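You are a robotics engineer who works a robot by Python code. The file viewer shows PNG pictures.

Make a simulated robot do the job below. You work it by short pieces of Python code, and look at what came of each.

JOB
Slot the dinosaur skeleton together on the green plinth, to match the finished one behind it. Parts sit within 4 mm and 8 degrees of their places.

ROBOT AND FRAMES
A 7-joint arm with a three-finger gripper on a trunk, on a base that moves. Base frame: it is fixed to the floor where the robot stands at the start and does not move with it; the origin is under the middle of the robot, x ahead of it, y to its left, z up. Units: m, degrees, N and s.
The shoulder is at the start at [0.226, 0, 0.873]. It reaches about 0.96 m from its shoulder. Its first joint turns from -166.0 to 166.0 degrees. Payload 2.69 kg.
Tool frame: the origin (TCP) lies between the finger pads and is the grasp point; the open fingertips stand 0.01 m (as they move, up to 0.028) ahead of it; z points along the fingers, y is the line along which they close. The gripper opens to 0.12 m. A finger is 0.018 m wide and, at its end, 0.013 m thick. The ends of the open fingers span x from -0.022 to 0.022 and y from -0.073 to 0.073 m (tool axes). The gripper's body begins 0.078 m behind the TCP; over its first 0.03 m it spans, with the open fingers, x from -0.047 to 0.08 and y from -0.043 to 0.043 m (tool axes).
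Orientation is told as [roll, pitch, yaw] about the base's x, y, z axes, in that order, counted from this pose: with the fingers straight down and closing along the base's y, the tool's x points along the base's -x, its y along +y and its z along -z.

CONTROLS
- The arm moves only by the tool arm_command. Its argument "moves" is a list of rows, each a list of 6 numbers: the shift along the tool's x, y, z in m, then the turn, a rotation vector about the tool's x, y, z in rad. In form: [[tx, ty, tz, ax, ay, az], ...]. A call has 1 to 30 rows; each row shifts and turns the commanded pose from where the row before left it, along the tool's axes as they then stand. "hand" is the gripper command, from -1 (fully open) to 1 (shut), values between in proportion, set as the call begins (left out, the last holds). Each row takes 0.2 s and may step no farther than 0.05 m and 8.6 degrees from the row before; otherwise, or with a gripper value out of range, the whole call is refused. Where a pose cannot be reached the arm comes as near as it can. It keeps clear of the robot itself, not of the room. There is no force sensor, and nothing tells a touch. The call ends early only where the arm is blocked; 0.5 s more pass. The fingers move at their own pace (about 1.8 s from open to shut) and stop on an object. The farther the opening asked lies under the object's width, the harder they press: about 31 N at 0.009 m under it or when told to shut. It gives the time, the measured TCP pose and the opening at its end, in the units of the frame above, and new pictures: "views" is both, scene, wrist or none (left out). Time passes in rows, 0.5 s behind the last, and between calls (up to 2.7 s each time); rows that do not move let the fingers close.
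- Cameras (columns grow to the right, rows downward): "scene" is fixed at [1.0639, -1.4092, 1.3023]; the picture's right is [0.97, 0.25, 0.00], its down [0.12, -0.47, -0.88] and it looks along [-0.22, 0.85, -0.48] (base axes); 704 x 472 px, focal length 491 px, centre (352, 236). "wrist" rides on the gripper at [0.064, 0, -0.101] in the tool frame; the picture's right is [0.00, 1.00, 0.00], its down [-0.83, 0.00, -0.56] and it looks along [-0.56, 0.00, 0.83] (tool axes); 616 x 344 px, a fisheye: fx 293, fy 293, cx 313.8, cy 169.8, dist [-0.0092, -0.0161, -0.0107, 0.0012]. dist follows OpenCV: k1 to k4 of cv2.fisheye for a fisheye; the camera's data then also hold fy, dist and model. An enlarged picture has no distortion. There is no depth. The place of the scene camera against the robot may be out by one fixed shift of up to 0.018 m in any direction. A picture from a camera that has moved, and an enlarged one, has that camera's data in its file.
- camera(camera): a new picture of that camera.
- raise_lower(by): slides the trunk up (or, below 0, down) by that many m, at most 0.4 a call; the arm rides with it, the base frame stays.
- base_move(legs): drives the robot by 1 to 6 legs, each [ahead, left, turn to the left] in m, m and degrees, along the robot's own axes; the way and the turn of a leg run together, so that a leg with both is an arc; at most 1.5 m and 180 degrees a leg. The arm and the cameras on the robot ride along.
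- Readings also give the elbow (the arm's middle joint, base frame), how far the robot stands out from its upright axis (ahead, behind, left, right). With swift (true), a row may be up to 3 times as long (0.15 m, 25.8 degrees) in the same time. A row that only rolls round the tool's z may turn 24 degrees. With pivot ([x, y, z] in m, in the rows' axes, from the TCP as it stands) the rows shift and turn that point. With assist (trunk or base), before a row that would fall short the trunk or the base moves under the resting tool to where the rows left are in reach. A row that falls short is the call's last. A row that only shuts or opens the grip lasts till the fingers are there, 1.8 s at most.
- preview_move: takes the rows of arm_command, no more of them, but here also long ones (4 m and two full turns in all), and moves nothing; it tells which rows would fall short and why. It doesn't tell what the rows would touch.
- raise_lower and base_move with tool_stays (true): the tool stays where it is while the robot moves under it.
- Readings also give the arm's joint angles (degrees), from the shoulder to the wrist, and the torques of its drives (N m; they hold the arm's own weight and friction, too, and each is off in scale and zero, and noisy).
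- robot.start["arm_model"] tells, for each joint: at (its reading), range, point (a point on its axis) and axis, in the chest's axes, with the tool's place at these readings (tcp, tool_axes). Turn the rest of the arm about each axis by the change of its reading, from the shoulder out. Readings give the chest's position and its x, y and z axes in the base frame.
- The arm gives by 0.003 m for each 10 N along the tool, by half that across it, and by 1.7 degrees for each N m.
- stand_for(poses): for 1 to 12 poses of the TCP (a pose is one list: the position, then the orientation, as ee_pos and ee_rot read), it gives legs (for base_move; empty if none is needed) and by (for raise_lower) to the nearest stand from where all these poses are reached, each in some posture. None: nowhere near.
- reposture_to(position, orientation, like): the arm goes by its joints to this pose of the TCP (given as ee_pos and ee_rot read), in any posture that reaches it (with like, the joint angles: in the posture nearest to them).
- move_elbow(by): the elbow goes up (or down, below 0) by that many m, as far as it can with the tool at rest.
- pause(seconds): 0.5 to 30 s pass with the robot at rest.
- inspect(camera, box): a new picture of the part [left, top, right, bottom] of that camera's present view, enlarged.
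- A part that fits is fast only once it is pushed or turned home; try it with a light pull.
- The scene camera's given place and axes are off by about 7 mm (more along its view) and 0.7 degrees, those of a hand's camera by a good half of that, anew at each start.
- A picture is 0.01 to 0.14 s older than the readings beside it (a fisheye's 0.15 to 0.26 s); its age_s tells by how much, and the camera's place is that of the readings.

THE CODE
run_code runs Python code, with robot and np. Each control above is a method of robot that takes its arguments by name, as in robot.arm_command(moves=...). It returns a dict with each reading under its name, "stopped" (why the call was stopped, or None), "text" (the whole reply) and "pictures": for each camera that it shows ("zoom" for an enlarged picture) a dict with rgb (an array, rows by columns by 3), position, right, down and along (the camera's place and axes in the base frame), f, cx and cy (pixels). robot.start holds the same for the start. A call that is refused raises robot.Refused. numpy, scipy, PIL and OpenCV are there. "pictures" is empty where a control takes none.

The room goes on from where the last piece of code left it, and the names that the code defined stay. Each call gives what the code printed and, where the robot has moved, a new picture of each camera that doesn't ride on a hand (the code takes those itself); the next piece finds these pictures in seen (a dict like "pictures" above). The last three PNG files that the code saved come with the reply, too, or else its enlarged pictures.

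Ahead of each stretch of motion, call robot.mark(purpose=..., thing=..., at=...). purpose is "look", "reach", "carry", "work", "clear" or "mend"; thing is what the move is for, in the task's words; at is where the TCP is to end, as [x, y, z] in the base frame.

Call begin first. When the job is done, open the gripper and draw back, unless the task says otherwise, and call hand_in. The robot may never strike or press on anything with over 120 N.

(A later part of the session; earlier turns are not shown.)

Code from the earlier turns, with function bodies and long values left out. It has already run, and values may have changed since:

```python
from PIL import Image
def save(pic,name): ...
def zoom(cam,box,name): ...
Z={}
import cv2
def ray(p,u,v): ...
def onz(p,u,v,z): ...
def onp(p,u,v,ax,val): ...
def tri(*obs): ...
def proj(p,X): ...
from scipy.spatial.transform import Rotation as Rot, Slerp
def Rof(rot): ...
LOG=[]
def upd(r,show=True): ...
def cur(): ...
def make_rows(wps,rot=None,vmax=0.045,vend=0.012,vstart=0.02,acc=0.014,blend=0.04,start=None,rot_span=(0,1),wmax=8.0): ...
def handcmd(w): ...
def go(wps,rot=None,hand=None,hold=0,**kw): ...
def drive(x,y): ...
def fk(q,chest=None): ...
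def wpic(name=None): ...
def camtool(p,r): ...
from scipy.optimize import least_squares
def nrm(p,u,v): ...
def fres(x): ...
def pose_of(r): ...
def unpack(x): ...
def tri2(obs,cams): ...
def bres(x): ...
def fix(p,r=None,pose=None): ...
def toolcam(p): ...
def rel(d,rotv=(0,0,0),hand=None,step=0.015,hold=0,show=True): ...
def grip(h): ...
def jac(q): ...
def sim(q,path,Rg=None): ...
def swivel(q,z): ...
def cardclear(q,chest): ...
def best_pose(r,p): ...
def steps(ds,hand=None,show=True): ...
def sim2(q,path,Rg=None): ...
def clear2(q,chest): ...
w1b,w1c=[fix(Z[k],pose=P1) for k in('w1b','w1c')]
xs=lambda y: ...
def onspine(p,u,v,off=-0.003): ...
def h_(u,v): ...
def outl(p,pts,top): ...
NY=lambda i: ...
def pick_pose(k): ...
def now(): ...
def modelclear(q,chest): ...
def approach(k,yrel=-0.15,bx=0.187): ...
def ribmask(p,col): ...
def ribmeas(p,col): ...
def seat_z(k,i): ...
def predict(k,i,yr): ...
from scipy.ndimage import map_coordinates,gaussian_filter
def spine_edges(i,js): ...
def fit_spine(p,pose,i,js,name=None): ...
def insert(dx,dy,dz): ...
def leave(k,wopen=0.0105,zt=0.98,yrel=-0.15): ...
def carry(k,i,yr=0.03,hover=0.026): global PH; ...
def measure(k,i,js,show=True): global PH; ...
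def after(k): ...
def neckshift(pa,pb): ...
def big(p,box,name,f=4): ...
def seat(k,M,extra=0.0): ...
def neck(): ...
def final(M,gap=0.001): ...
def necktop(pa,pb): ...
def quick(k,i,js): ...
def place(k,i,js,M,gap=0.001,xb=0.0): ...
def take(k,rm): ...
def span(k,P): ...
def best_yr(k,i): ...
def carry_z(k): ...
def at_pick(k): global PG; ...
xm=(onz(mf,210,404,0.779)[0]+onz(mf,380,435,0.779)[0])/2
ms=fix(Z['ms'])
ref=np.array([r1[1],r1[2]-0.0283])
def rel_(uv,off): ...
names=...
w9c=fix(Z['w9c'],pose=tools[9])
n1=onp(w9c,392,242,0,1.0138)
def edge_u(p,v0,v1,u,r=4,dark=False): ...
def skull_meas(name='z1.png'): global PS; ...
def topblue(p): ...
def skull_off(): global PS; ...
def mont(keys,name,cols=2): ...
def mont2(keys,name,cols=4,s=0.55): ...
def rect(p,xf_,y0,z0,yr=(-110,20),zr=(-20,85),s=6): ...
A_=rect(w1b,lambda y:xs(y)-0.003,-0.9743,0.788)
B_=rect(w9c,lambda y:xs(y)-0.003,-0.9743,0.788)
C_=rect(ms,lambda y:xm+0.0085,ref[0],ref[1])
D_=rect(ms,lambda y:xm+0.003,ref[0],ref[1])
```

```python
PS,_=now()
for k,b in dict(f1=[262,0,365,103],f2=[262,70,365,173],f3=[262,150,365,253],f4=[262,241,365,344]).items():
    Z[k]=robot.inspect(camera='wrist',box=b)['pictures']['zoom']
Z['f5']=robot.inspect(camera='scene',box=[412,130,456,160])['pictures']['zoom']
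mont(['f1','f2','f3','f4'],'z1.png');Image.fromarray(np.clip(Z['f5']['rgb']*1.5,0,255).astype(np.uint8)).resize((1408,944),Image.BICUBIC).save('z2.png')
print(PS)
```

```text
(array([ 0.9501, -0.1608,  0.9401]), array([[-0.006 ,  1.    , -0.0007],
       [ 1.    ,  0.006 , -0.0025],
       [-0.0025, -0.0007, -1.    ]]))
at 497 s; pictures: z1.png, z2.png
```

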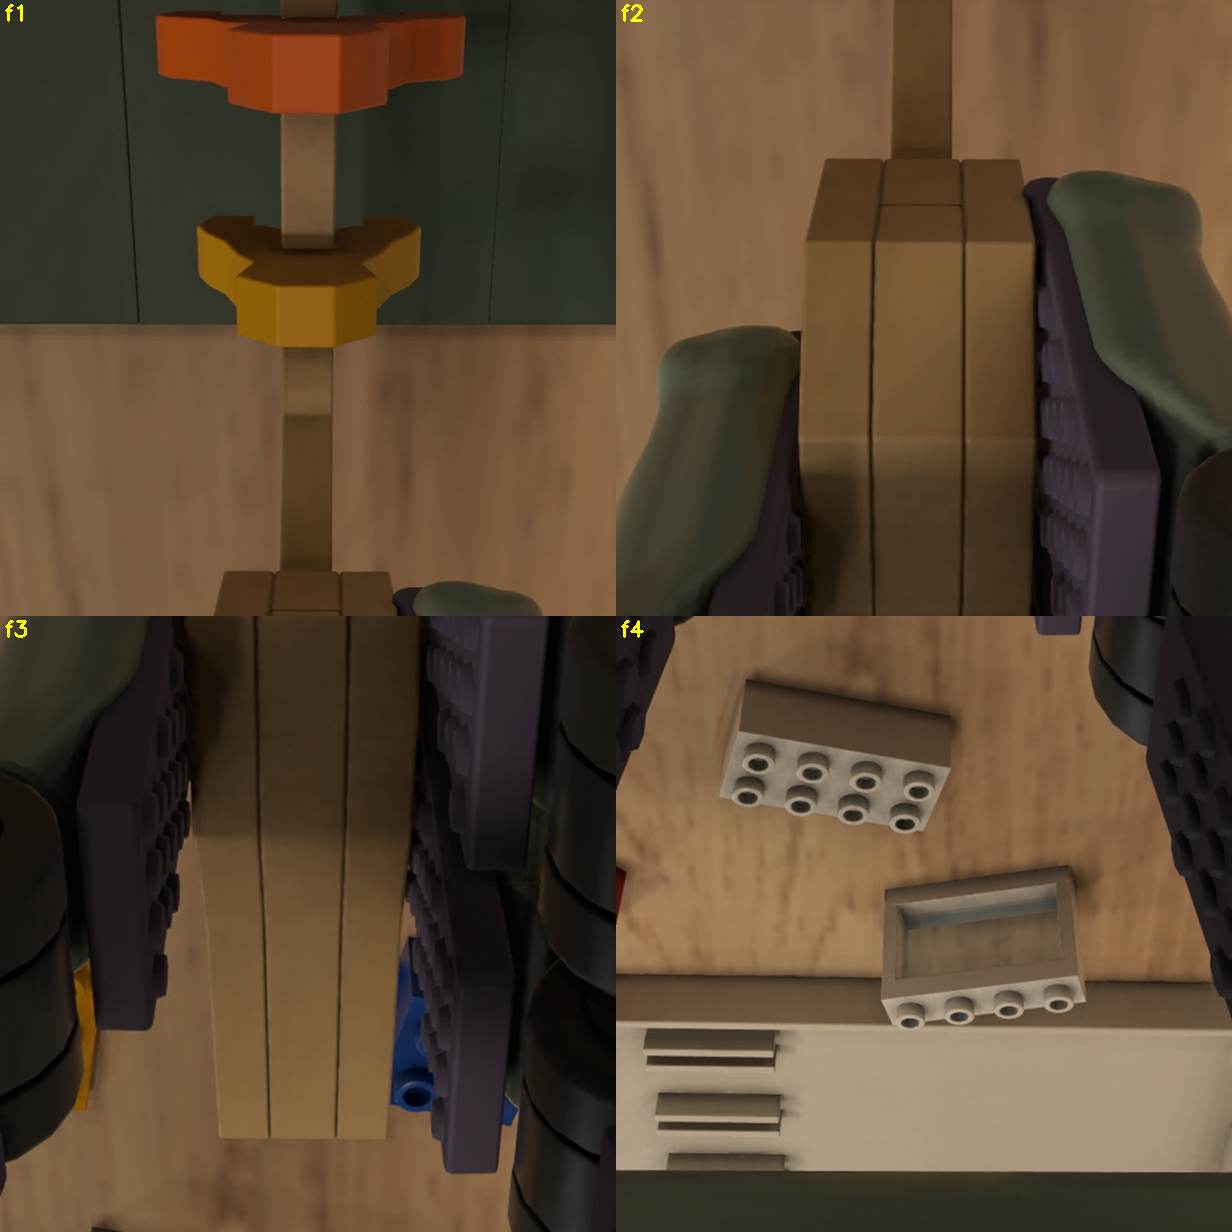

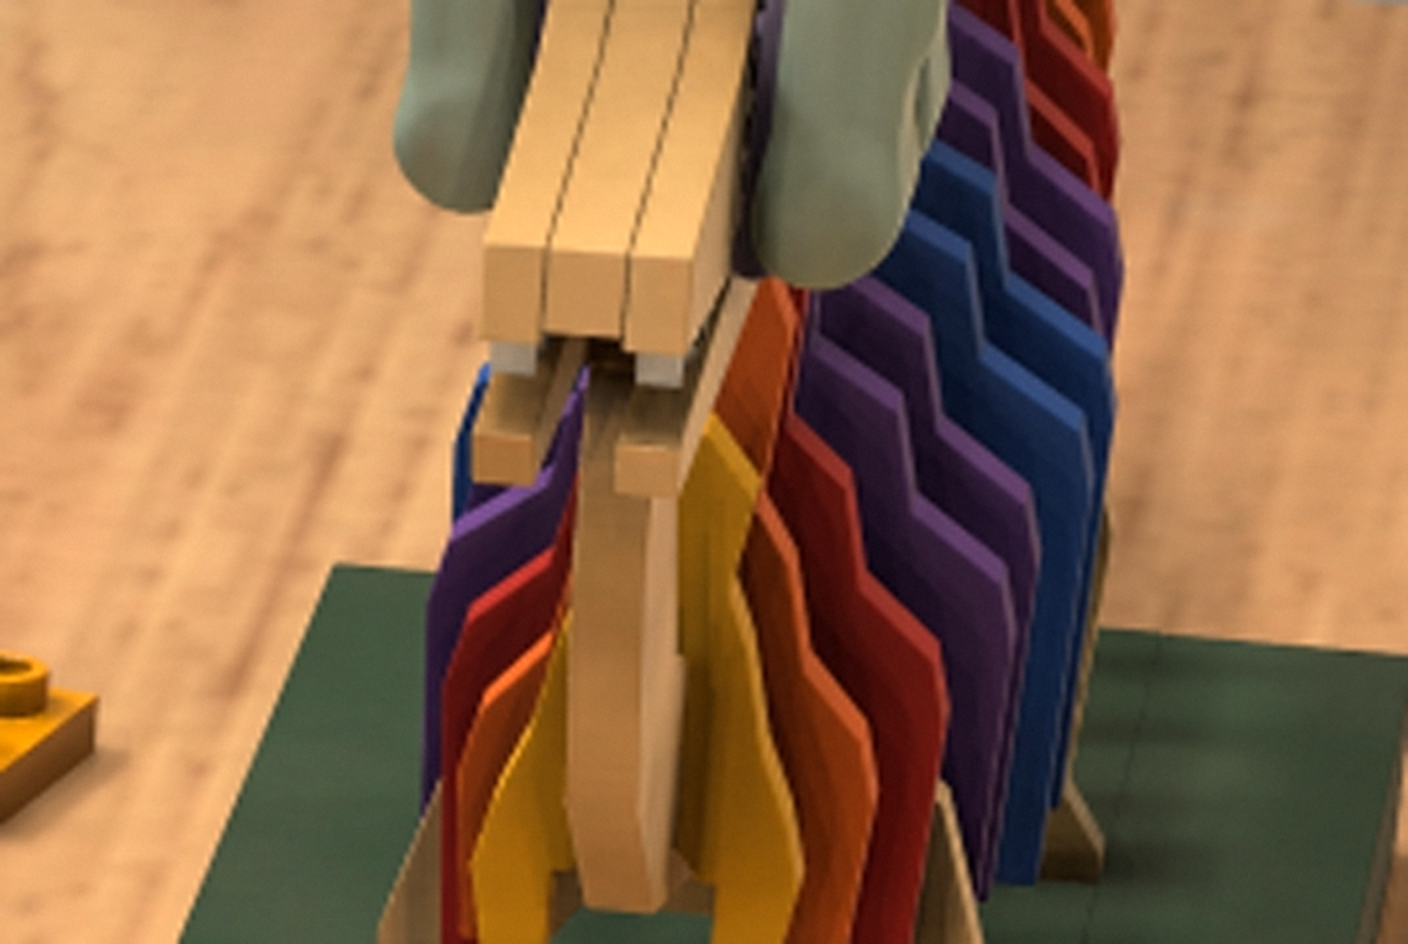

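```python
SKP=dict(bl=(-21.0,37.4),bu=(-19.2,61.6),cb=(-28.8,72.3),b2=(-50.5,72.3),b1=(-66.8,64.1),st=(-97.4,58.2),sb=(-97.2,50.3),jt=(-94.5,42.0),jb=(-92.3,37.4),jm=(-60,37.4))
NKP=dict(t2=(16.5,9.3),t1=(5,9.3),n0=(-6,9.6),n1=(-14.5,11.5),n2=(-28.3,31.5),n3=(-28.3,47.5),f3=(-52.5,47.5),f2=(-52.5,31),f1=(-41,7.5),tf=(-50.5,49.5),tr=(-30.3,49.5))
SK0=np.array([0,-40.4,37.4]);NK0=np.array([0,-40.4,49.5])
def XW(body,x,pt,q):
    if body=='s':
        xx={'L':-q[13],'l':-q[12],'r':q[12],'R':q[13]}[x];P=np.array([xx,*SKP[pt]])-SK0;t=q[0:3];rv=q[3:6]
    else:
        xx={'l':-q[14],'r':q[14]}[x];P=np.array([xx,*NKP[pt]])-NK0;t=q[6:9];rv=q[9:12]
    return (t+Rot.from_rotvec(np.radians(rv)).apply(P))/1000
def PJ(cam,X,q):
    uv=proj(cam,X)
    return uv+(q[15:17] if cam.get('isscene') else 0)
def find(cam,a,b,dark,rad,fr):
    im=cam['im'];d=(b-a);L=np.linalg.norm(d);d/=L;n=np.array([-d[1],d[0]]);out=[]
    ts=np.linspace(fr[0],fr[1],max(2,min(6,int(L*(fr[1]-fr[0])/14))))
    for t in ts:
        c=a+d*L*t
        if not(10<c[0]<im.shape[1]-10 and 10<c[1]<im.shape[0]-10):continue
        s=np.arange(-rad-3,rad+3.01,0.25);al=np.arange(-4,4.1,1)
        P=c[None,None]+s[:,None,None]*n+al[None,:,None]*d
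        prof=np.stack([map_coordinates(im[...,k],[P[...,1],P[...,0]],order=3).mean(1) for k in range(3)],1)
        g=-gaussian_filter(prof.sum(1),2) if dark else np.linalg.norm(gaussian_filter(prof,(3,0),order=(1,0)),axis=1)
        j=12+np.argmax(g[12:-12]);out.append(c+s[j]*n)
    return out
def mkcam(p,pose=None,scene=False):
    c=fix(p,pose=pose);c['im']=np.asarray(p['rgb']).astype(float);c['isscene']=scene;return c
def draw(cams_,E,q,obs_,name):
    ims=[]
    for k,c in cams_.items():
        im=np.clip(c['im']*1.4,0,255).astype(np.uint8).copy()
        for e in E:
            if e[0]!=k:continue
            uv=PJ(c,[XW(e[1],*e[2],q),XW(e[1],*e[3],q)],q)
            cv2.line(im,tuple((uv[0]*16).astype(int).tolist()),tuple((uv[1]*16).astype(int).tolist()),(0,255,0) if e[1]=='s' else (0,255,255),1,cv2.LINE_AA,4)
        for e,pt in obs_:
            if e[0]==k:cv2.circle(im,tuple((pt*16).astype(int).tolist()),24,(255,0,0),-1,cv2.LINE_AA,4)
        ims.append(np.pad(im,((0,616-im.shape[0]),(0,704-im.shape[1]),(0,0))))
    while len(ims)%2:ims.append(ims[0]*0)
    Image.fromarray(np.vstack([np.hstack(ims[i:i+2]) for i in range(0,len(ims),2)])).save(name)
F=(0.12,0.88);E=[]
for x in 'lr':
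    E+=[('f2','s',(x,'bl'),(x,'bu'),True,F),('f2','s',(x,'bu'),(x,'cb'),True,F),('f2','s',(x,'cb'),(x,'b2'),True,F),('f3','s',(x,'b2'),(x,'b1'),True,F),('f3','s',(x,'b1'),(x,'st'),True,F),
        ('f5','s',(x,'b1'),(x,'st'),True,(0.3,0.9)),('f5','s',(x,'st'),(x,'sb'),True,(0.25,0.7)),
        ('f1','n',(x,'t2'),(x,'t1'),False,F),('f1','n',(x,'n0'),(x,'n1'),False,(0.45,0.9)),('f1','n',(x,'n1'),(x,'n2'),False,(0.1,0.85)),('f5','n',(x,'f2'),(x,'f1'),False,(0.15,0.8))]
E+=[('f5','n',('l','f3'),('l','f2'),False,(0.25,0.9)),('f5','n',('r','f3'),('r','f2'),False,(0.7,0.95)),('f5','n',('l','f1'),('r','f1'),False,(0.3,0.7)),('f1','n',('l','n1'),('r','n1'),False,(0.3,0.7))]
E+=[('f2','s',('L','bl'),('R','bl'),False,(0.1,0.9)),('f2','s',('L','bu'),('R','bu'),False,(0.1,0.9)),('f2','s',('L','cb'),('R','cb'),False,(0.1,0.9)),('f3','s',('L','st'),('R','st'),False,(0.1,0.9)),('f2','s',('L','bl'),('L','bu'),False,F),('f2','s',('R','bl'),('R','bu'),False,F),('f3','s',('L','b1'),('L','st'),False,(0.4,0.9)),('f3','s',('R','b1'),('R','st'),False,(0.5,0.9)),
    ('f5','s',('L','st'),('R','st'),False,(0.1,0.9)),('f5','s',('L','b1'),('L','st'),False,(0.5,0.95)),('f5','s',('l','jb'),('l','jm'),False,(0.2,0.8)),('f5','s',('r','jb'),('R','jb'),False,(0.6,0.8))]
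cams_={k:mkcam(Z[k],PS) for k in ('f1','f2','f3')};cams_['f5']=mkcam(Z['f5'],scene=True)
q0=np.array([950.6,-162,900.3,0,0,0,950.6,-162,902.5,0.8,0,0,3.3,8.4,3.0,0,0.])
draw(cams_,E,q0,[],'z1.png')
```

```text
at 497 s; pictures: z1.png
```

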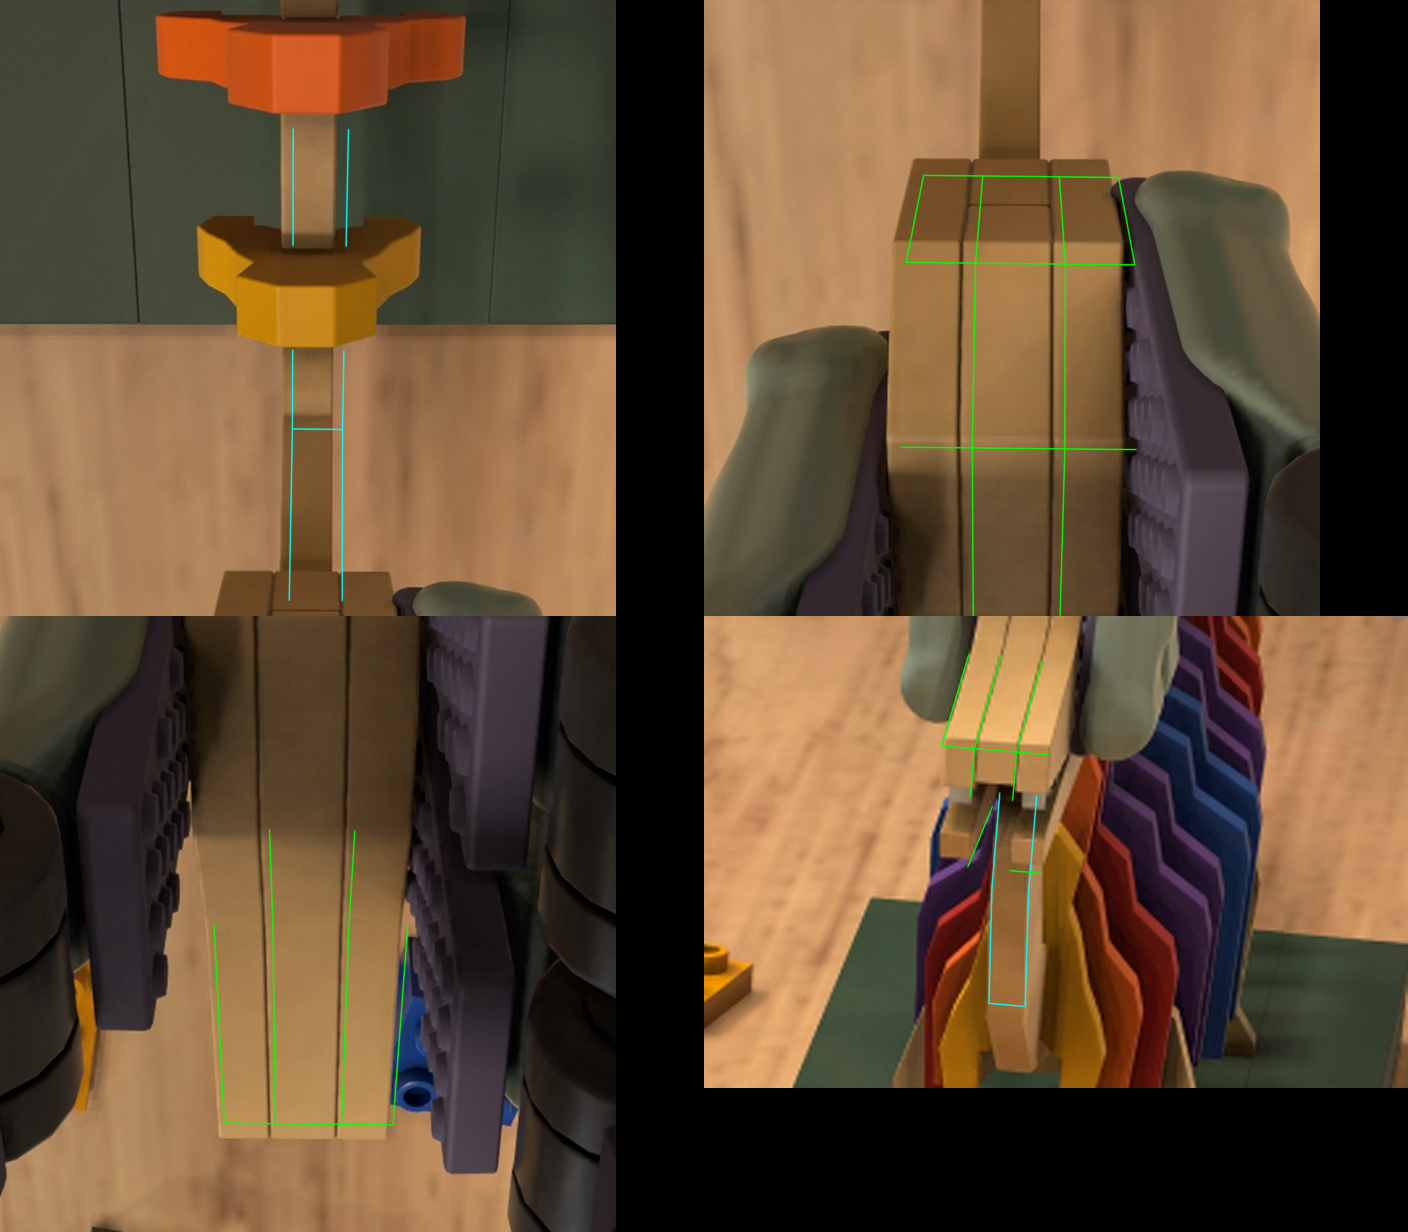

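```python
SKP0=dict(SKP);NKP0=dict(NKP);KS=list(SKP0);KN=list(NKP0)
def setprof(q):
    sc=1+q[17]/100
    for i,k in enumerate(KS):SKP[k]=tuple((np.array(SKP0[k])-SK0[1:])*sc+SK0[1:]+q[18+2*i:20+2*i])
    o=18+2*len(KS)
    for i,k in enumerate(KN):NKP[k]=tuple(np.array(NKP0[k])+q[o+2*i:o+2+2*i])
def resid(q,obs_,pts,cams_,qi):
    setprof(q);r=[];cache={}
    for e,pt in obs_:
        if e not in cache:cache[e]=PJ(cams_[e[0]],[XW(e[1],*e[2],q),XW(e[1],*e[3],q)],q)
        a,b=cache[e];d=(b-a)/np.linalg.norm(b-a);r.append((d[0]*(pt-a)[1]-d[1]*(pt-a)[0])/0.6)
    for k,b,x,n,uv,sg in pts:r+=list((PJ(cams_[k],XW(b,x,n,q),q)[0]-uv)/sg)
    r+=list(q[18:]/0.4)+[q[17]/1.5,q[15]/8,q[16]/8,(q[9]-qi[9])/0.4,q[3]/1.0,(q[8]-qi[8])/1.5]
    return np.array(r)
pts=[('f2','s','l','bl',(267.5,160),2),('f2','s','r','bl',(346,161),2),('f2','s','l','bu',(259,240),2),('f2','s','r','bu',(348,241),2),('f2','s','l','cb',(256,440),2),('f2','s','r','cb',(349,440),2),('f3','s','l','st',(270,522),2),('f3','s','r','st',(336,522),2),
 ('f5','s','l','st',(273.5,124),1.5),('f5','s','r','st',(315,127),1.5),('f5','s','l','jb',(266.5,242),1.5),('f5','s','r','jb',(307.5,246),1.5),('f1','n','l','n1',(284,415),2),('f1','n','r','n1',(332,415),2),('f1','n','l','t1',(281,247),3),('f1','n','r','t1',(334,247),3),('f5','n','l','f1',(283,400),3),('f5','n','r','f1',(320,403),3),('f5','n','l','f2',(289,245),4),('f5','n','l','f3',(293,187),4)]
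E=[e for e in E if e[2:4]!=(('l','f1'),('r','f1'))]
qi=np.r_[q0,0,np.zeros(2*len(KS)+2*len(KN))];q=qi.copy()
q=least_squares(resid,q,args=([],pts,cams_,qi)).x
def collect(E,cams_,q,rad):
    setprof(q);o=[]
    for e in E:
        a,b=PJ(cams_[e[0]],[XW(e[1],*e[2],q),XW(e[1],*e[3],q)],q);o+=[(e,pt) for pt in find(cams_[e[0]],a,b,e[4],rad,e[5])]
    return o
for rad in (4,2.5):
    obs_=collect(E,cams_,q,rad);sol=least_squares(resid,q,args=(obs_,pts,cams_,qi),loss='soft_l1');q=sol.x
setprof(q);print(np.round(q[:18],2),'rms',np.sqrt(np.mean(sol.fun**2)));print(np.round(q[18:],1))
def report(q):
    Rs=Rot.from_rotvec(np.radians(q[3:6])).as_matrix();o=[]
    for n in ('n2','tr','tf'):
        X=(XW('n','l',n,q)+XW('n','r',n,q))*500;o.append(Rs.T@(X-q[0:3]))
    return np.array(o)
print(np.round(report(q),2))
Cv=np.linalg.inv(sol.jac.T@sol.jac);J=np.array([(setprof(q+1e-3*np.eye(len(q))[i]),report(q+1e-3*np.eye(len(q))[i]))[1].ravel() for i in range(len(q))]);setprof(q);J=(J-report(q).ravel())/1e-3
print(np.sqrt(np.diag(J.T@Cv@J)).reshape(3,3).round(2),np.sqrt(np.diag(Cv))[:18].round(2))
draw(cams_,E,q,obs_,'z1.png');QF=q.copy()
```

```text
[    949.82    -160.32     902.41      -0.69      -0.16       0.31     949.45    -161.73     902.26       0.62      -0.34       0.52       3.24 -656766.9
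       2.98       3.39      12.82       1.21] rms 1.0418443235742463
[ 0.  -0.   0.3 -0.1 -0.3  0.1 -0.  -0.  -0.   0.1 -0.  -0.   0.   0.  -0.  -0.   0.   0.3 -0.  -0.4 -0.  -0.1 -0.3  0.   0.   0.   1.3 -0.2 -0.  -0.   0.
 -0.   0.   0.1 -0.1  0.1 -0.   0.   0.   0.   0.   0. ]
[[ -0.36  11.06 -17.91]
 [ -0.41   8.68   0.06]
 [ -0.34 -11.51  -0.4 ]]
Traceback (most recent call last):
  File "code139", line 34, in <module>
    Cv=np.linalg.inv(sol.jac.T@sol.jac);J=np.array([(setprof(q+1e-3*np.eye(len(q))[i]),report(q+1e-3*np.eye(len(q))[i]))[1].ravel() for i in range(len(q))]);setprof(q);J=(J-report(q).ravel())/1e-3
numpy.linalg.LinAlgError: Singular matrix
at 497 s; pictures: none, as the robot has not moved
```

```python
_res0=resid
def resid(q,obs_,pts,cams_,qi):return np.r_[_res0(q,obs_,pts,cams_,qi),(q[13]-8.4)/0.3]
q=least_squares(resid,qi.copy(),args=([],pts,cams_,qi)).x
for rad in (4,2.5):
    obs_=collect(E,cams_,q,rad);sol=least_squares(resid,q,args=(obs_,pts,cams_,qi),loss='soft_l1');q=sol.x
setprof(q);print(np.round(q[:18],2),'rms',np.sqrt(np.mean(sol.fun**2)));print(np.round(q[18:],1))
print(np.round(report(q),2))
Cv=np.linalg.inv(sol.jac.T@sol.jac);J=np.array([(setprof(q+1e-3*np.eye(len(q))[i]),report(q+1e-3*np.eye(len(q))[i]))[1].ravel() for i in range(len(q))]);setprof(q);J=(J-report(q).ravel())/1e-3
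print(np.sqrt(np.diag(J.T@Cv@J)).reshape(3,3).round(2),np.sqrt(np.diag(Cv))[:18].round(2))
draw(cams_,E,q,obs_,'z1.png');QF=q.copy()
```

```text
[ 949.84 -160.28  902.35   -0.87   -0.19    0.32  949.45 -161.61  902.41    0.53   -0.38    0.57    3.23    8.22    2.97    3.08   14.06    1.34] rms 1.0795276672399055
[ 0.1 -0.1  0.1 -0.1 -0.1  0.2 -0.   0.  -0.1  0.1  0.  -0.   0.   0.   0.  -0.   0.   0.3 -0.  -0.4 -0.  -0.1 -0.3 -0.   0.   0.   1.3 -0.2 -0.  -0.  -0.
 -0.   0.   0.1 -0.1  0.1 -0.   0.1  0.   0.   0.   0. ]
[[ -0.38  11.2  -17.67]
 [ -0.44   8.77   0.28]
 [ -0.35 -11.43  -0.21]]
[[0.05 0.72 0.74]
 [0.08 0.73 0.72]
 [0.07 0.73 0.68]] [0.02 0.4  0.63 0.39 0.05 0.02 0.07 0.6  0.75 0.5  0.17 0.09 0.02 0.04 0.02 0.72 4.11 0.72]
at 497 s; pictures: z1.png
```

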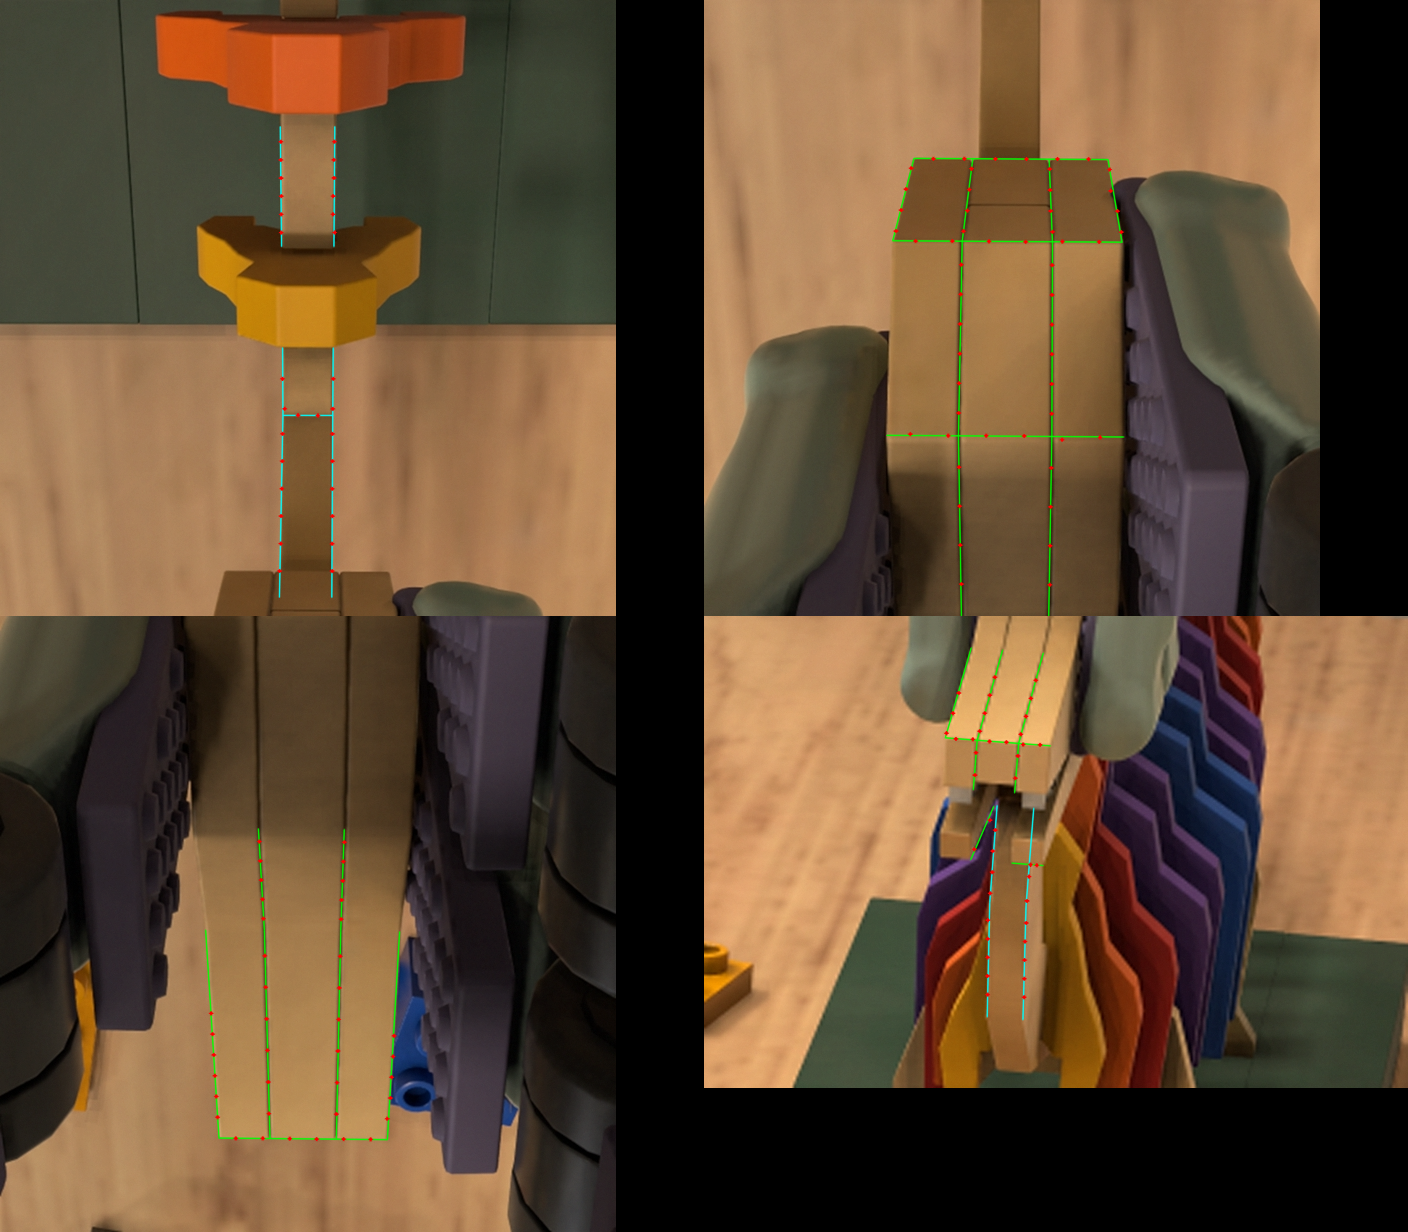

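```python
steps([[0,0,0.0035],[-0.0018,0,0,0,0,0.2],[0,0,0],[0.0015,0,-0.0005],[0,0,0],[0,0,0]])
print(skull_off())
def fitnow(show=None):
    global QF,cams_
    PS_,_=now()
    for k,b in dict(f1=[262,0,365,103],f2=[262,70,365,173],f3=[262,150,365,253]).items():Z[k]=robot.inspect(camera='wrist',box=b)['pictures']['zoom']
    Z['f5']=robot.inspect(camera='scene',box=[412,130,456,160])['pictures']['zoom']
    cams_={k:mkcam(Z[k],PS_) for k in ('f1','f2','f3')};cams_['f5']=mkcam(Z['f5'],scene=True)
    q=QREF.copy();dR=PS_[1]@PREF[1].T
    q[0:3]=(PS_[0]+dR@(QREF[0:3]/1000-PREF[0]))*1000;q[3:6]=np.degrees((Rot.from_matrix(dR)*Rot.from_rotvec(np.radians(QREF[3:6]))).as_rotvec())
    q[6:12]=QF[6:12];idx=[6,7,8,9,10,11,15,16];qs_=q.copy()
    def f(x,ob):
        qq=q.copy();qq[idx]=x;r=_res0(qq,ob,[],cams_,qi)[:len(ob)]
        return np.r_[r,(x[1]-QREF[7])/2,(x[2]-QREF[8]-0.6)/1.0,(x[3]-0.2)/0.5,(x[6:]-QREF[15:17])/6]
    for rad in (9,4,2.5):
        ob=collect([e for e in E if e[1]=='n' or e[0]=='f5'],cams_,q,rad);s=least_squares(f,q[idx],args=(ob,),loss='soft_l1');q[idx]=s.x
    setprof(q);QF=q.copy();print('rms',np.sqrt(np.mean(s.fun**2)).round(2),np.round(q[:12],2));print(np.round(report(q),2))
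    if show:draw(cams_,E,q,ob,show)
QREF=QF.copy();PREF=(np.array([0.9501,-0.1608,0.9401]),np.array([[-0.006,1,-0.0007],[1,0.006,-0.0025],[-0.0025,-0.0007,-1]]))
fitnow('z1.png')
```

```text
t 498.2 pos [0.9513, -0.1605, 0.9424] rot [-0.1, -0.2, -89.7] w 0.0163 elbow [0.6905, -0.4138, 1.1507] base [0.1834, -0.2288, -0.2] chest z 1.0233 
  q [39.1, 110.5, -88.1, 88.0, -69.6, 92.7, -40.6] tau [0.81, 19.49, 9.94, -3.33, -0.12, 0.05, -0.12] stopped None
  neck-ply mm [0.35 0.28 0.33] blue top 29 z 0.9427
(np.float64(0.00045482434480969213), 29)
rms 0.88 [ 950.05 -160.19  904.97   -1.01   -0.12    0.28  950.26 -162.44  903.07    0.22   -0.22    0.46]
[[  0.19  10.25 -19.68]
 [  0.16   7.88  -1.72]
 [  0.22 -12.32  -2.15]]
at 498 s; pictures: scene, z1.png
```

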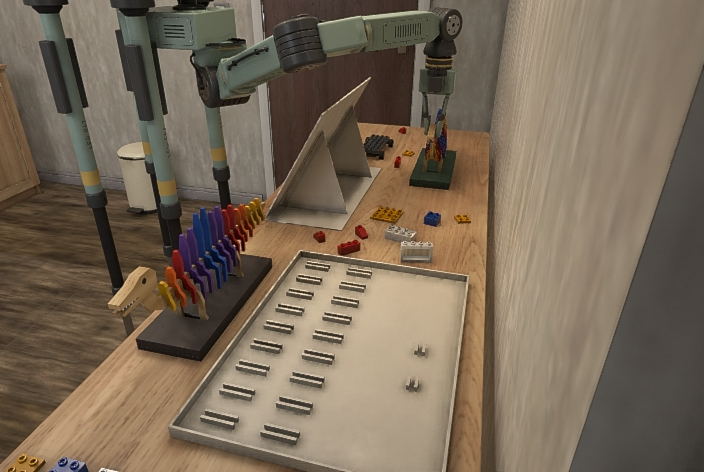

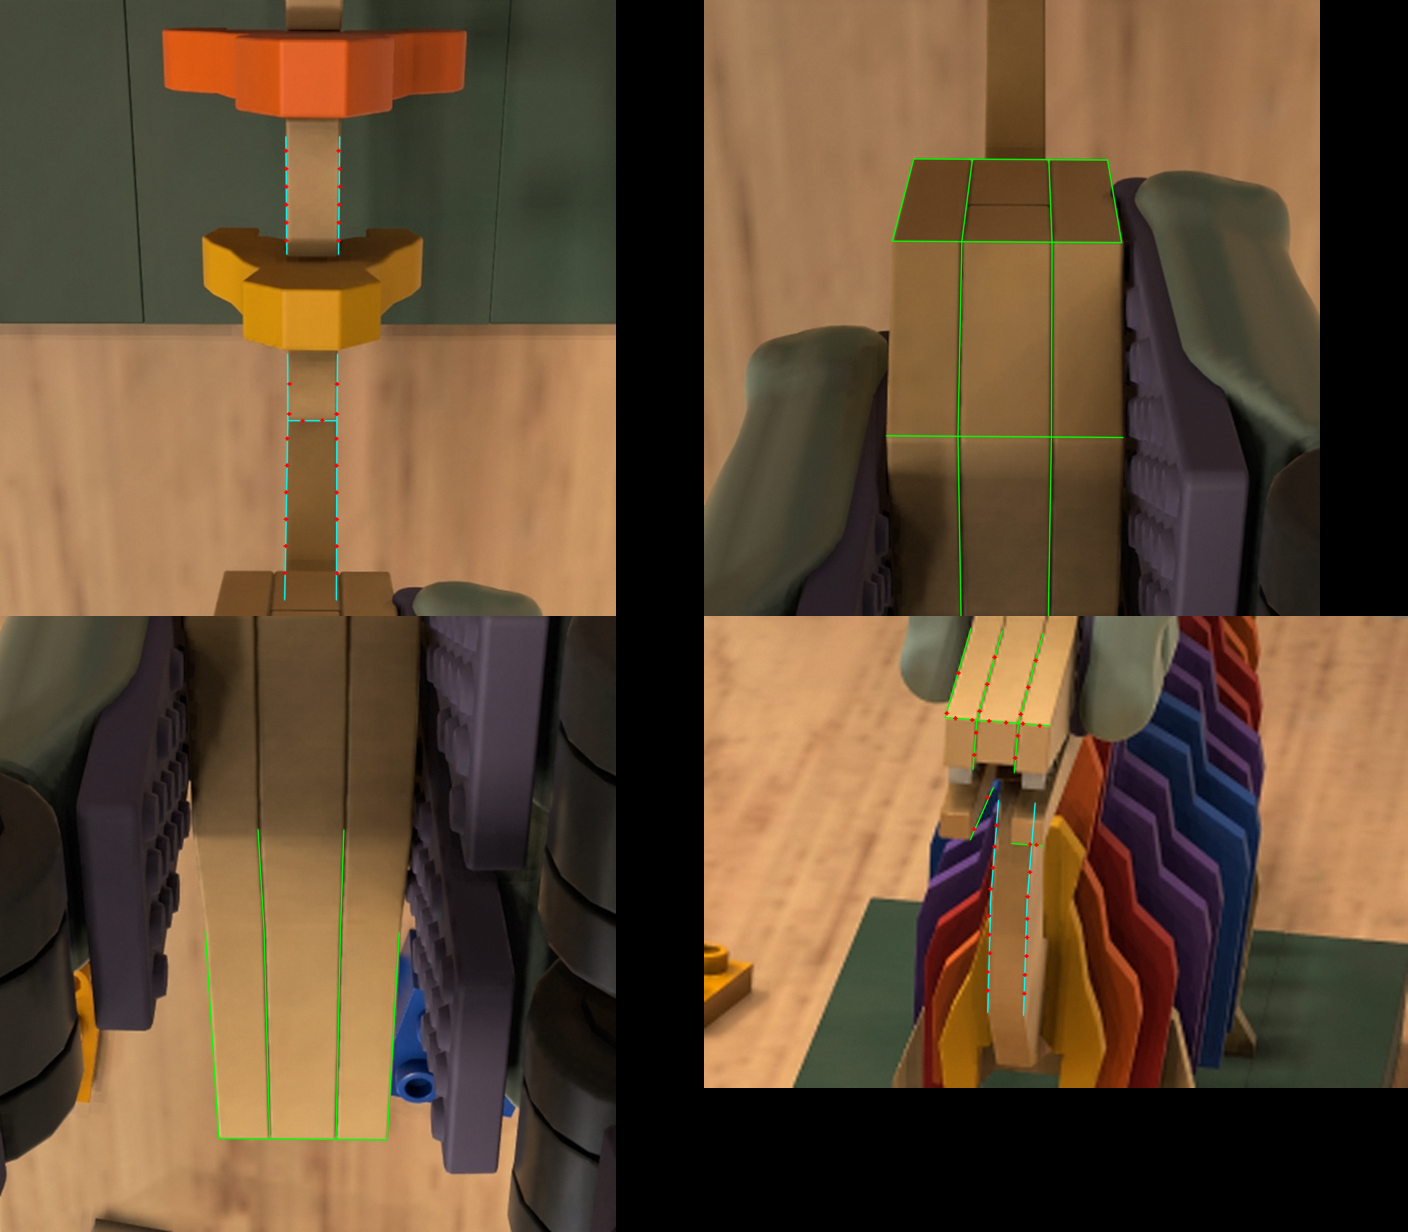

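```python
steps([[-0.0015,-0.0017,0.0005],[0,0,0],[0.00158,0,-0.0005],[0,0,0],[0,0,0]])
print(skull_off());fitnow('z1.png')
```

```text
t 499.3 pos [0.9511, -0.1623, 0.9425] rot [-0.1, -0.2, -89.7] w 0.0163 elbow [0.6927, -0.4138, 1.148] base [0.1834, -0.2288, -0.2] chest z 1.0233 
  q [39.4, 110.4, -88.0, 88.1, -69.7, 92.7, -40.7] tau [0.86, 19.35, 9.98, -3.2, -0.11, 0.09, -0.12] stopped None
  neck-ply mm [0.42 0.44 0.48] blue top 29 z 0.9426
(np.float64(0.0005952131314089691), 29)
rms 1.02 [ 950.23 -162.87  904.88   -1.02   -0.16    0.32  950.56 -163.35  902.45    0.1    -0.44    0.7 ]
[[  0.33  12.   -20.22]
 [  0.25   9.66  -2.25]
 [  0.38 -10.54  -2.64]]
at 499 s; pictures: scene, z1.png
```

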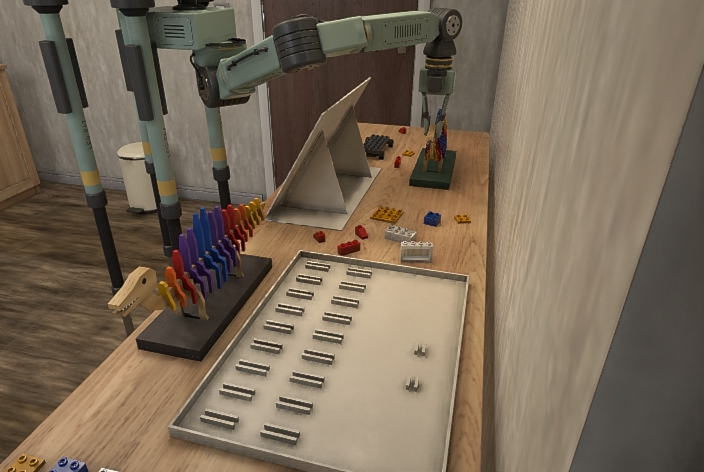

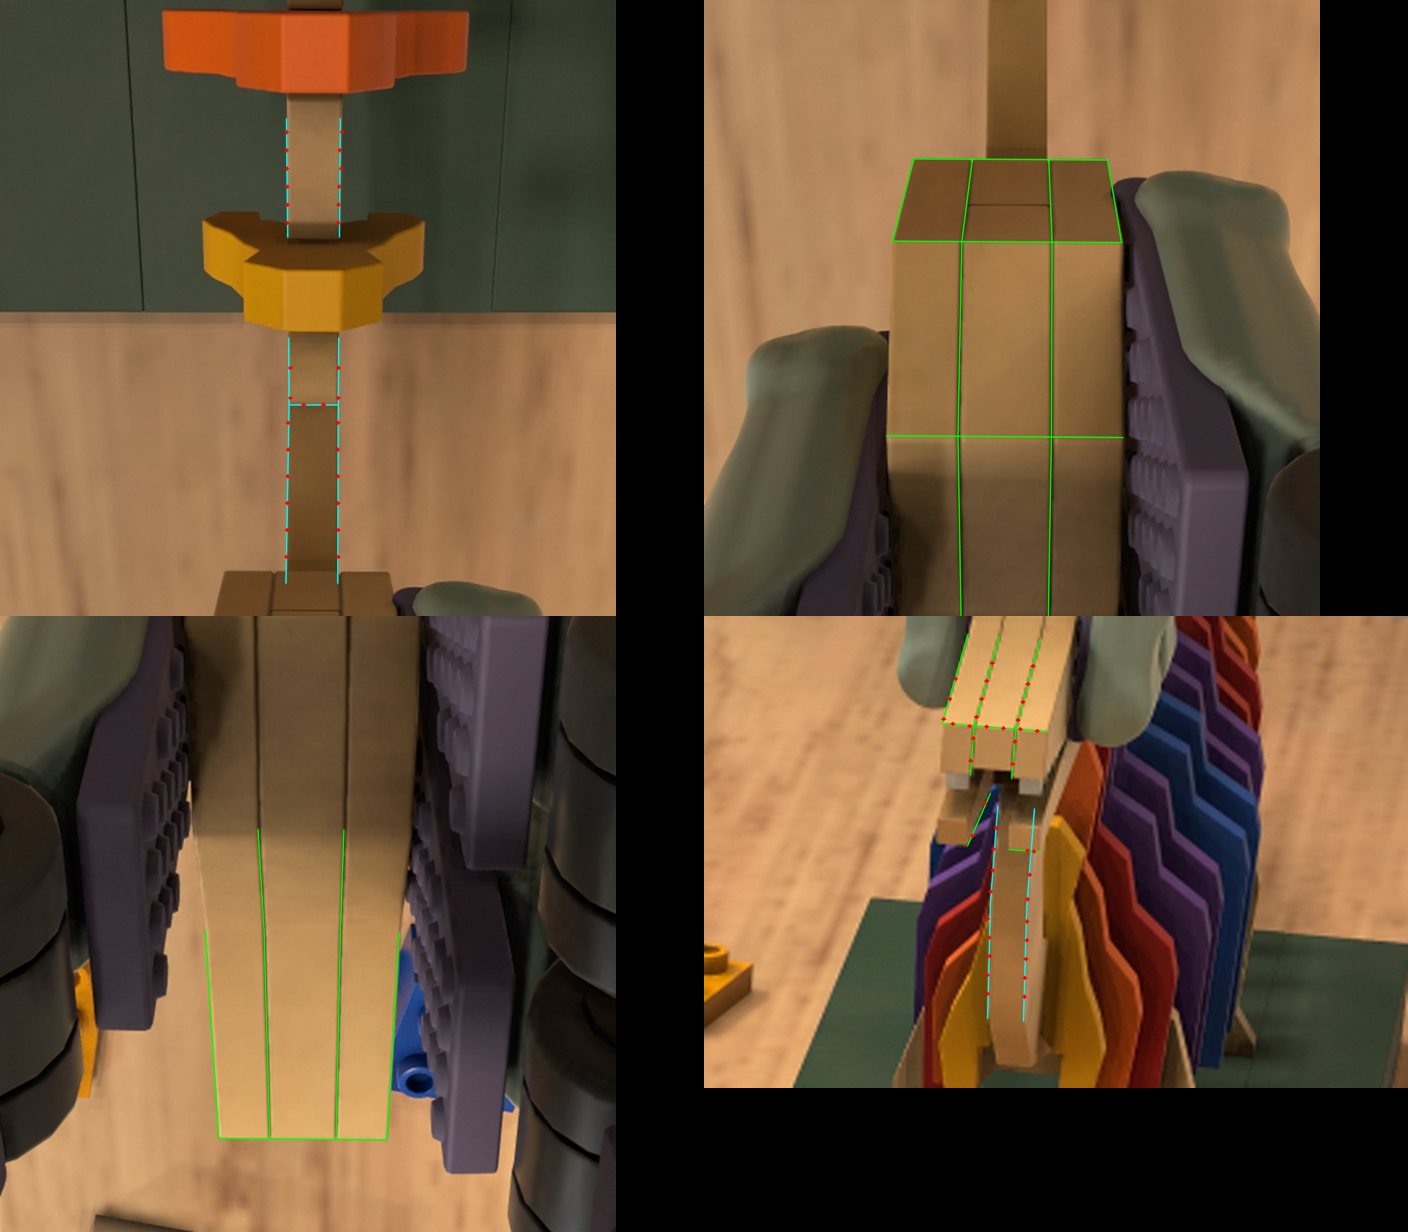

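```python
steps([[0.0001,0,-0.0015,0,0,0.15],[0,0,0],[0,0,0]])
print(skull_off());fitnow('z1.png')
```

```text
t 500.0 pos [0.9511, -0.1621, 0.9421] rot [-0.1, -0.2, -89.2] w 0.0163 elbow [0.6932, -0.4146, 1.1489] base [0.1834, -0.2288, -0.2] chest z 1.0233 
  q [39.3, 110.3, -88.1, 88.1, -69.8, 92.6, -41.2] tau [0.69, 18.85, 9.74, -3.24, -0.03, 0.16, -0.19] stopped None
  neck-ply mm [-0.21 -0.24 -0.23] blue top 29 z 0.9424
(np.float64(-0.0001060793509308856), 29)
rms 1.08 [ 950.17 -161.96  904.61   -0.95   -0.17    0.8   949.68 -162.19  905.67    0.35   -0.2     0.41]
[[ -0.4   12.25 -16.68]
 [ -0.42   9.85   1.28]
 [ -0.56 -10.34   0.83]]
at 500 s; pictures: scene, z1.png
```

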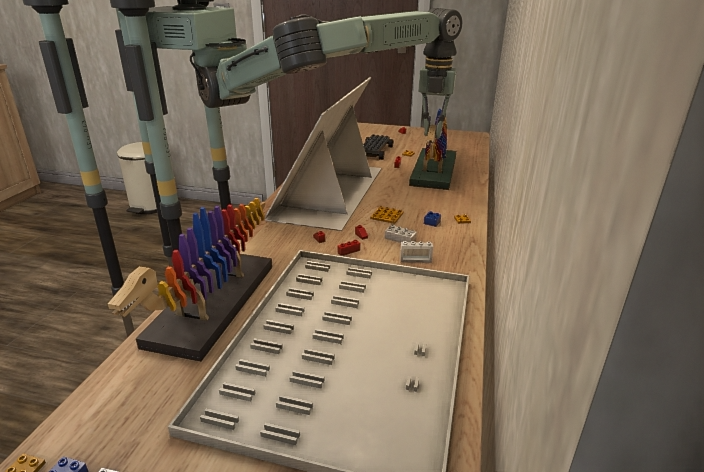

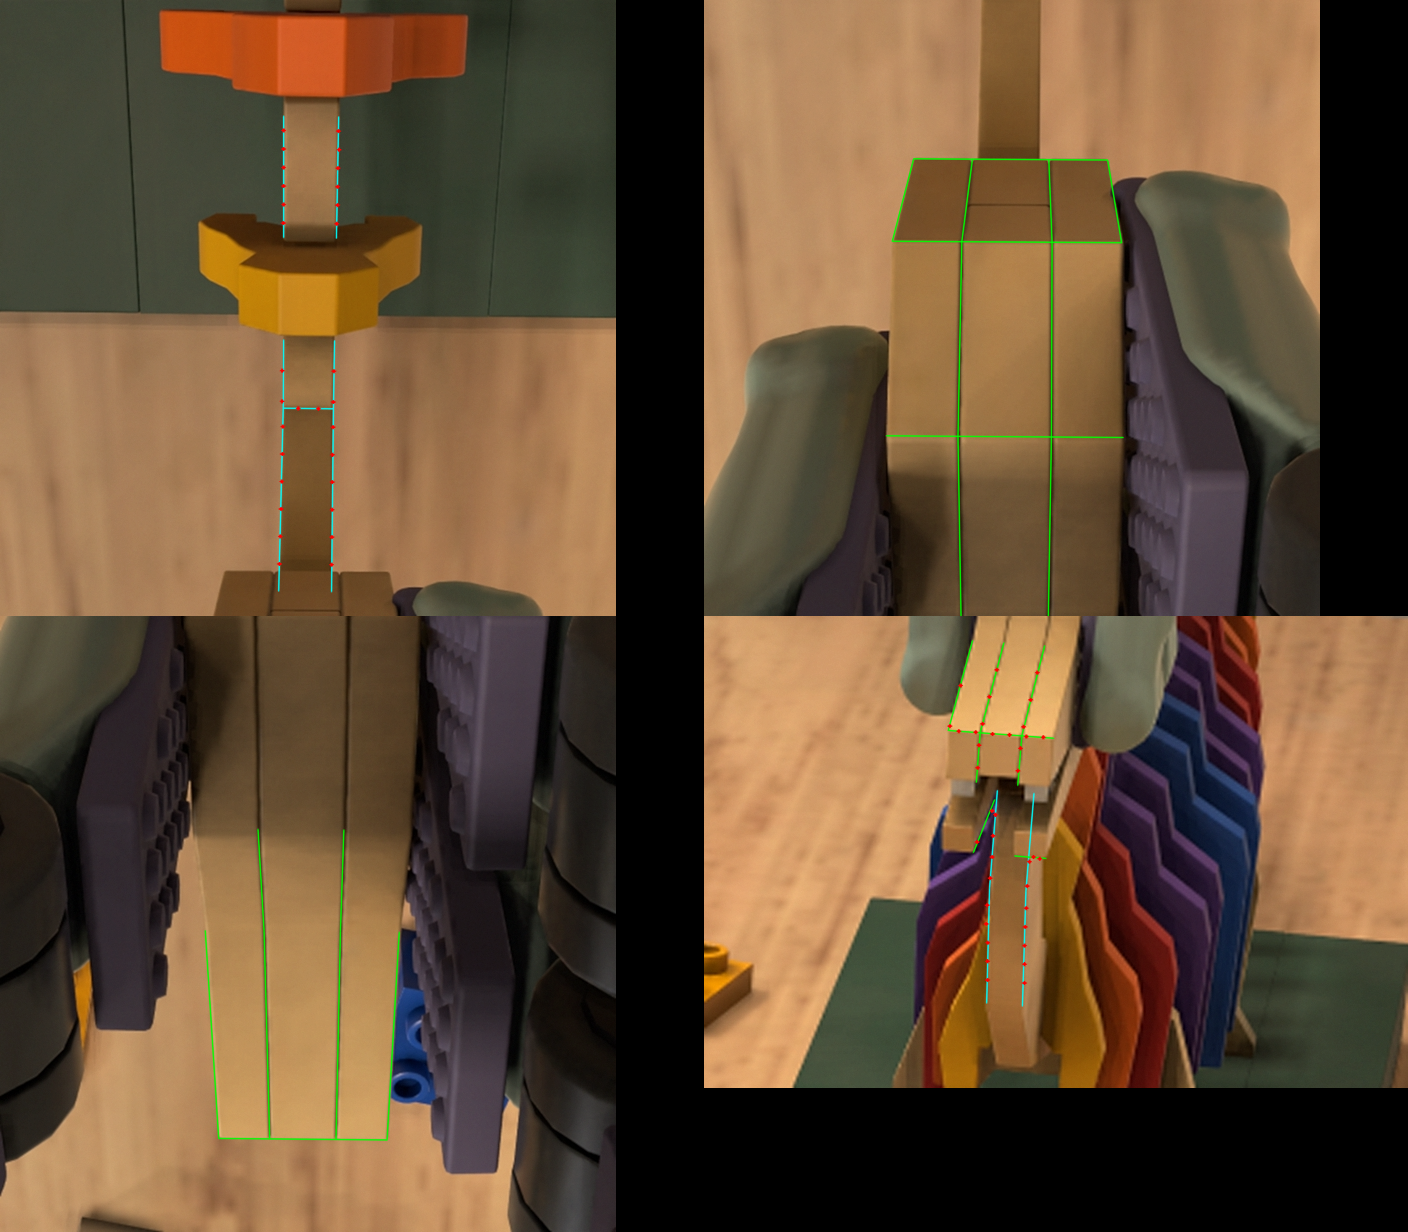

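```python
steps([[-0.0004,0,0.0002,0,0,-0.2],[0,0,0],[0,0,0]])
print(skull_off());fitnow('z1.png')
```

```text
t 500.7 pos [0.9511, -0.1621, 0.9421] rot [-0.1, -0.2, -89.2] w 0.0163 elbow [0.6932, -0.4146, 1.1489] base [0.1834, -0.2288, -0.2] chest z 1.0233 
  q [39.3, 110.3, -88.1, 88.1, -69.8, 92.7, -41.2] tau [0.43, 19.08, 9.81, -3.35, -0.1, 0.1, -0.16] stopped None
  neck-ply mm [-0.17 -0.11 -0.1 ] blue top 29 z 0.9423
(np.float64(2.357715929734095e-05), 29)
rms 0.84 [ 950.13 -161.94  904.6    -0.95   -0.16    0.8   949.59 -162.53  904.11    0.32   -0.62    0.53]
[[ -0.35  11.91 -18.24]
 [ -0.51   9.53  -0.28]
 [ -0.6  -10.67  -0.72]]
at 501 s; pictures: scene, z1.png
```

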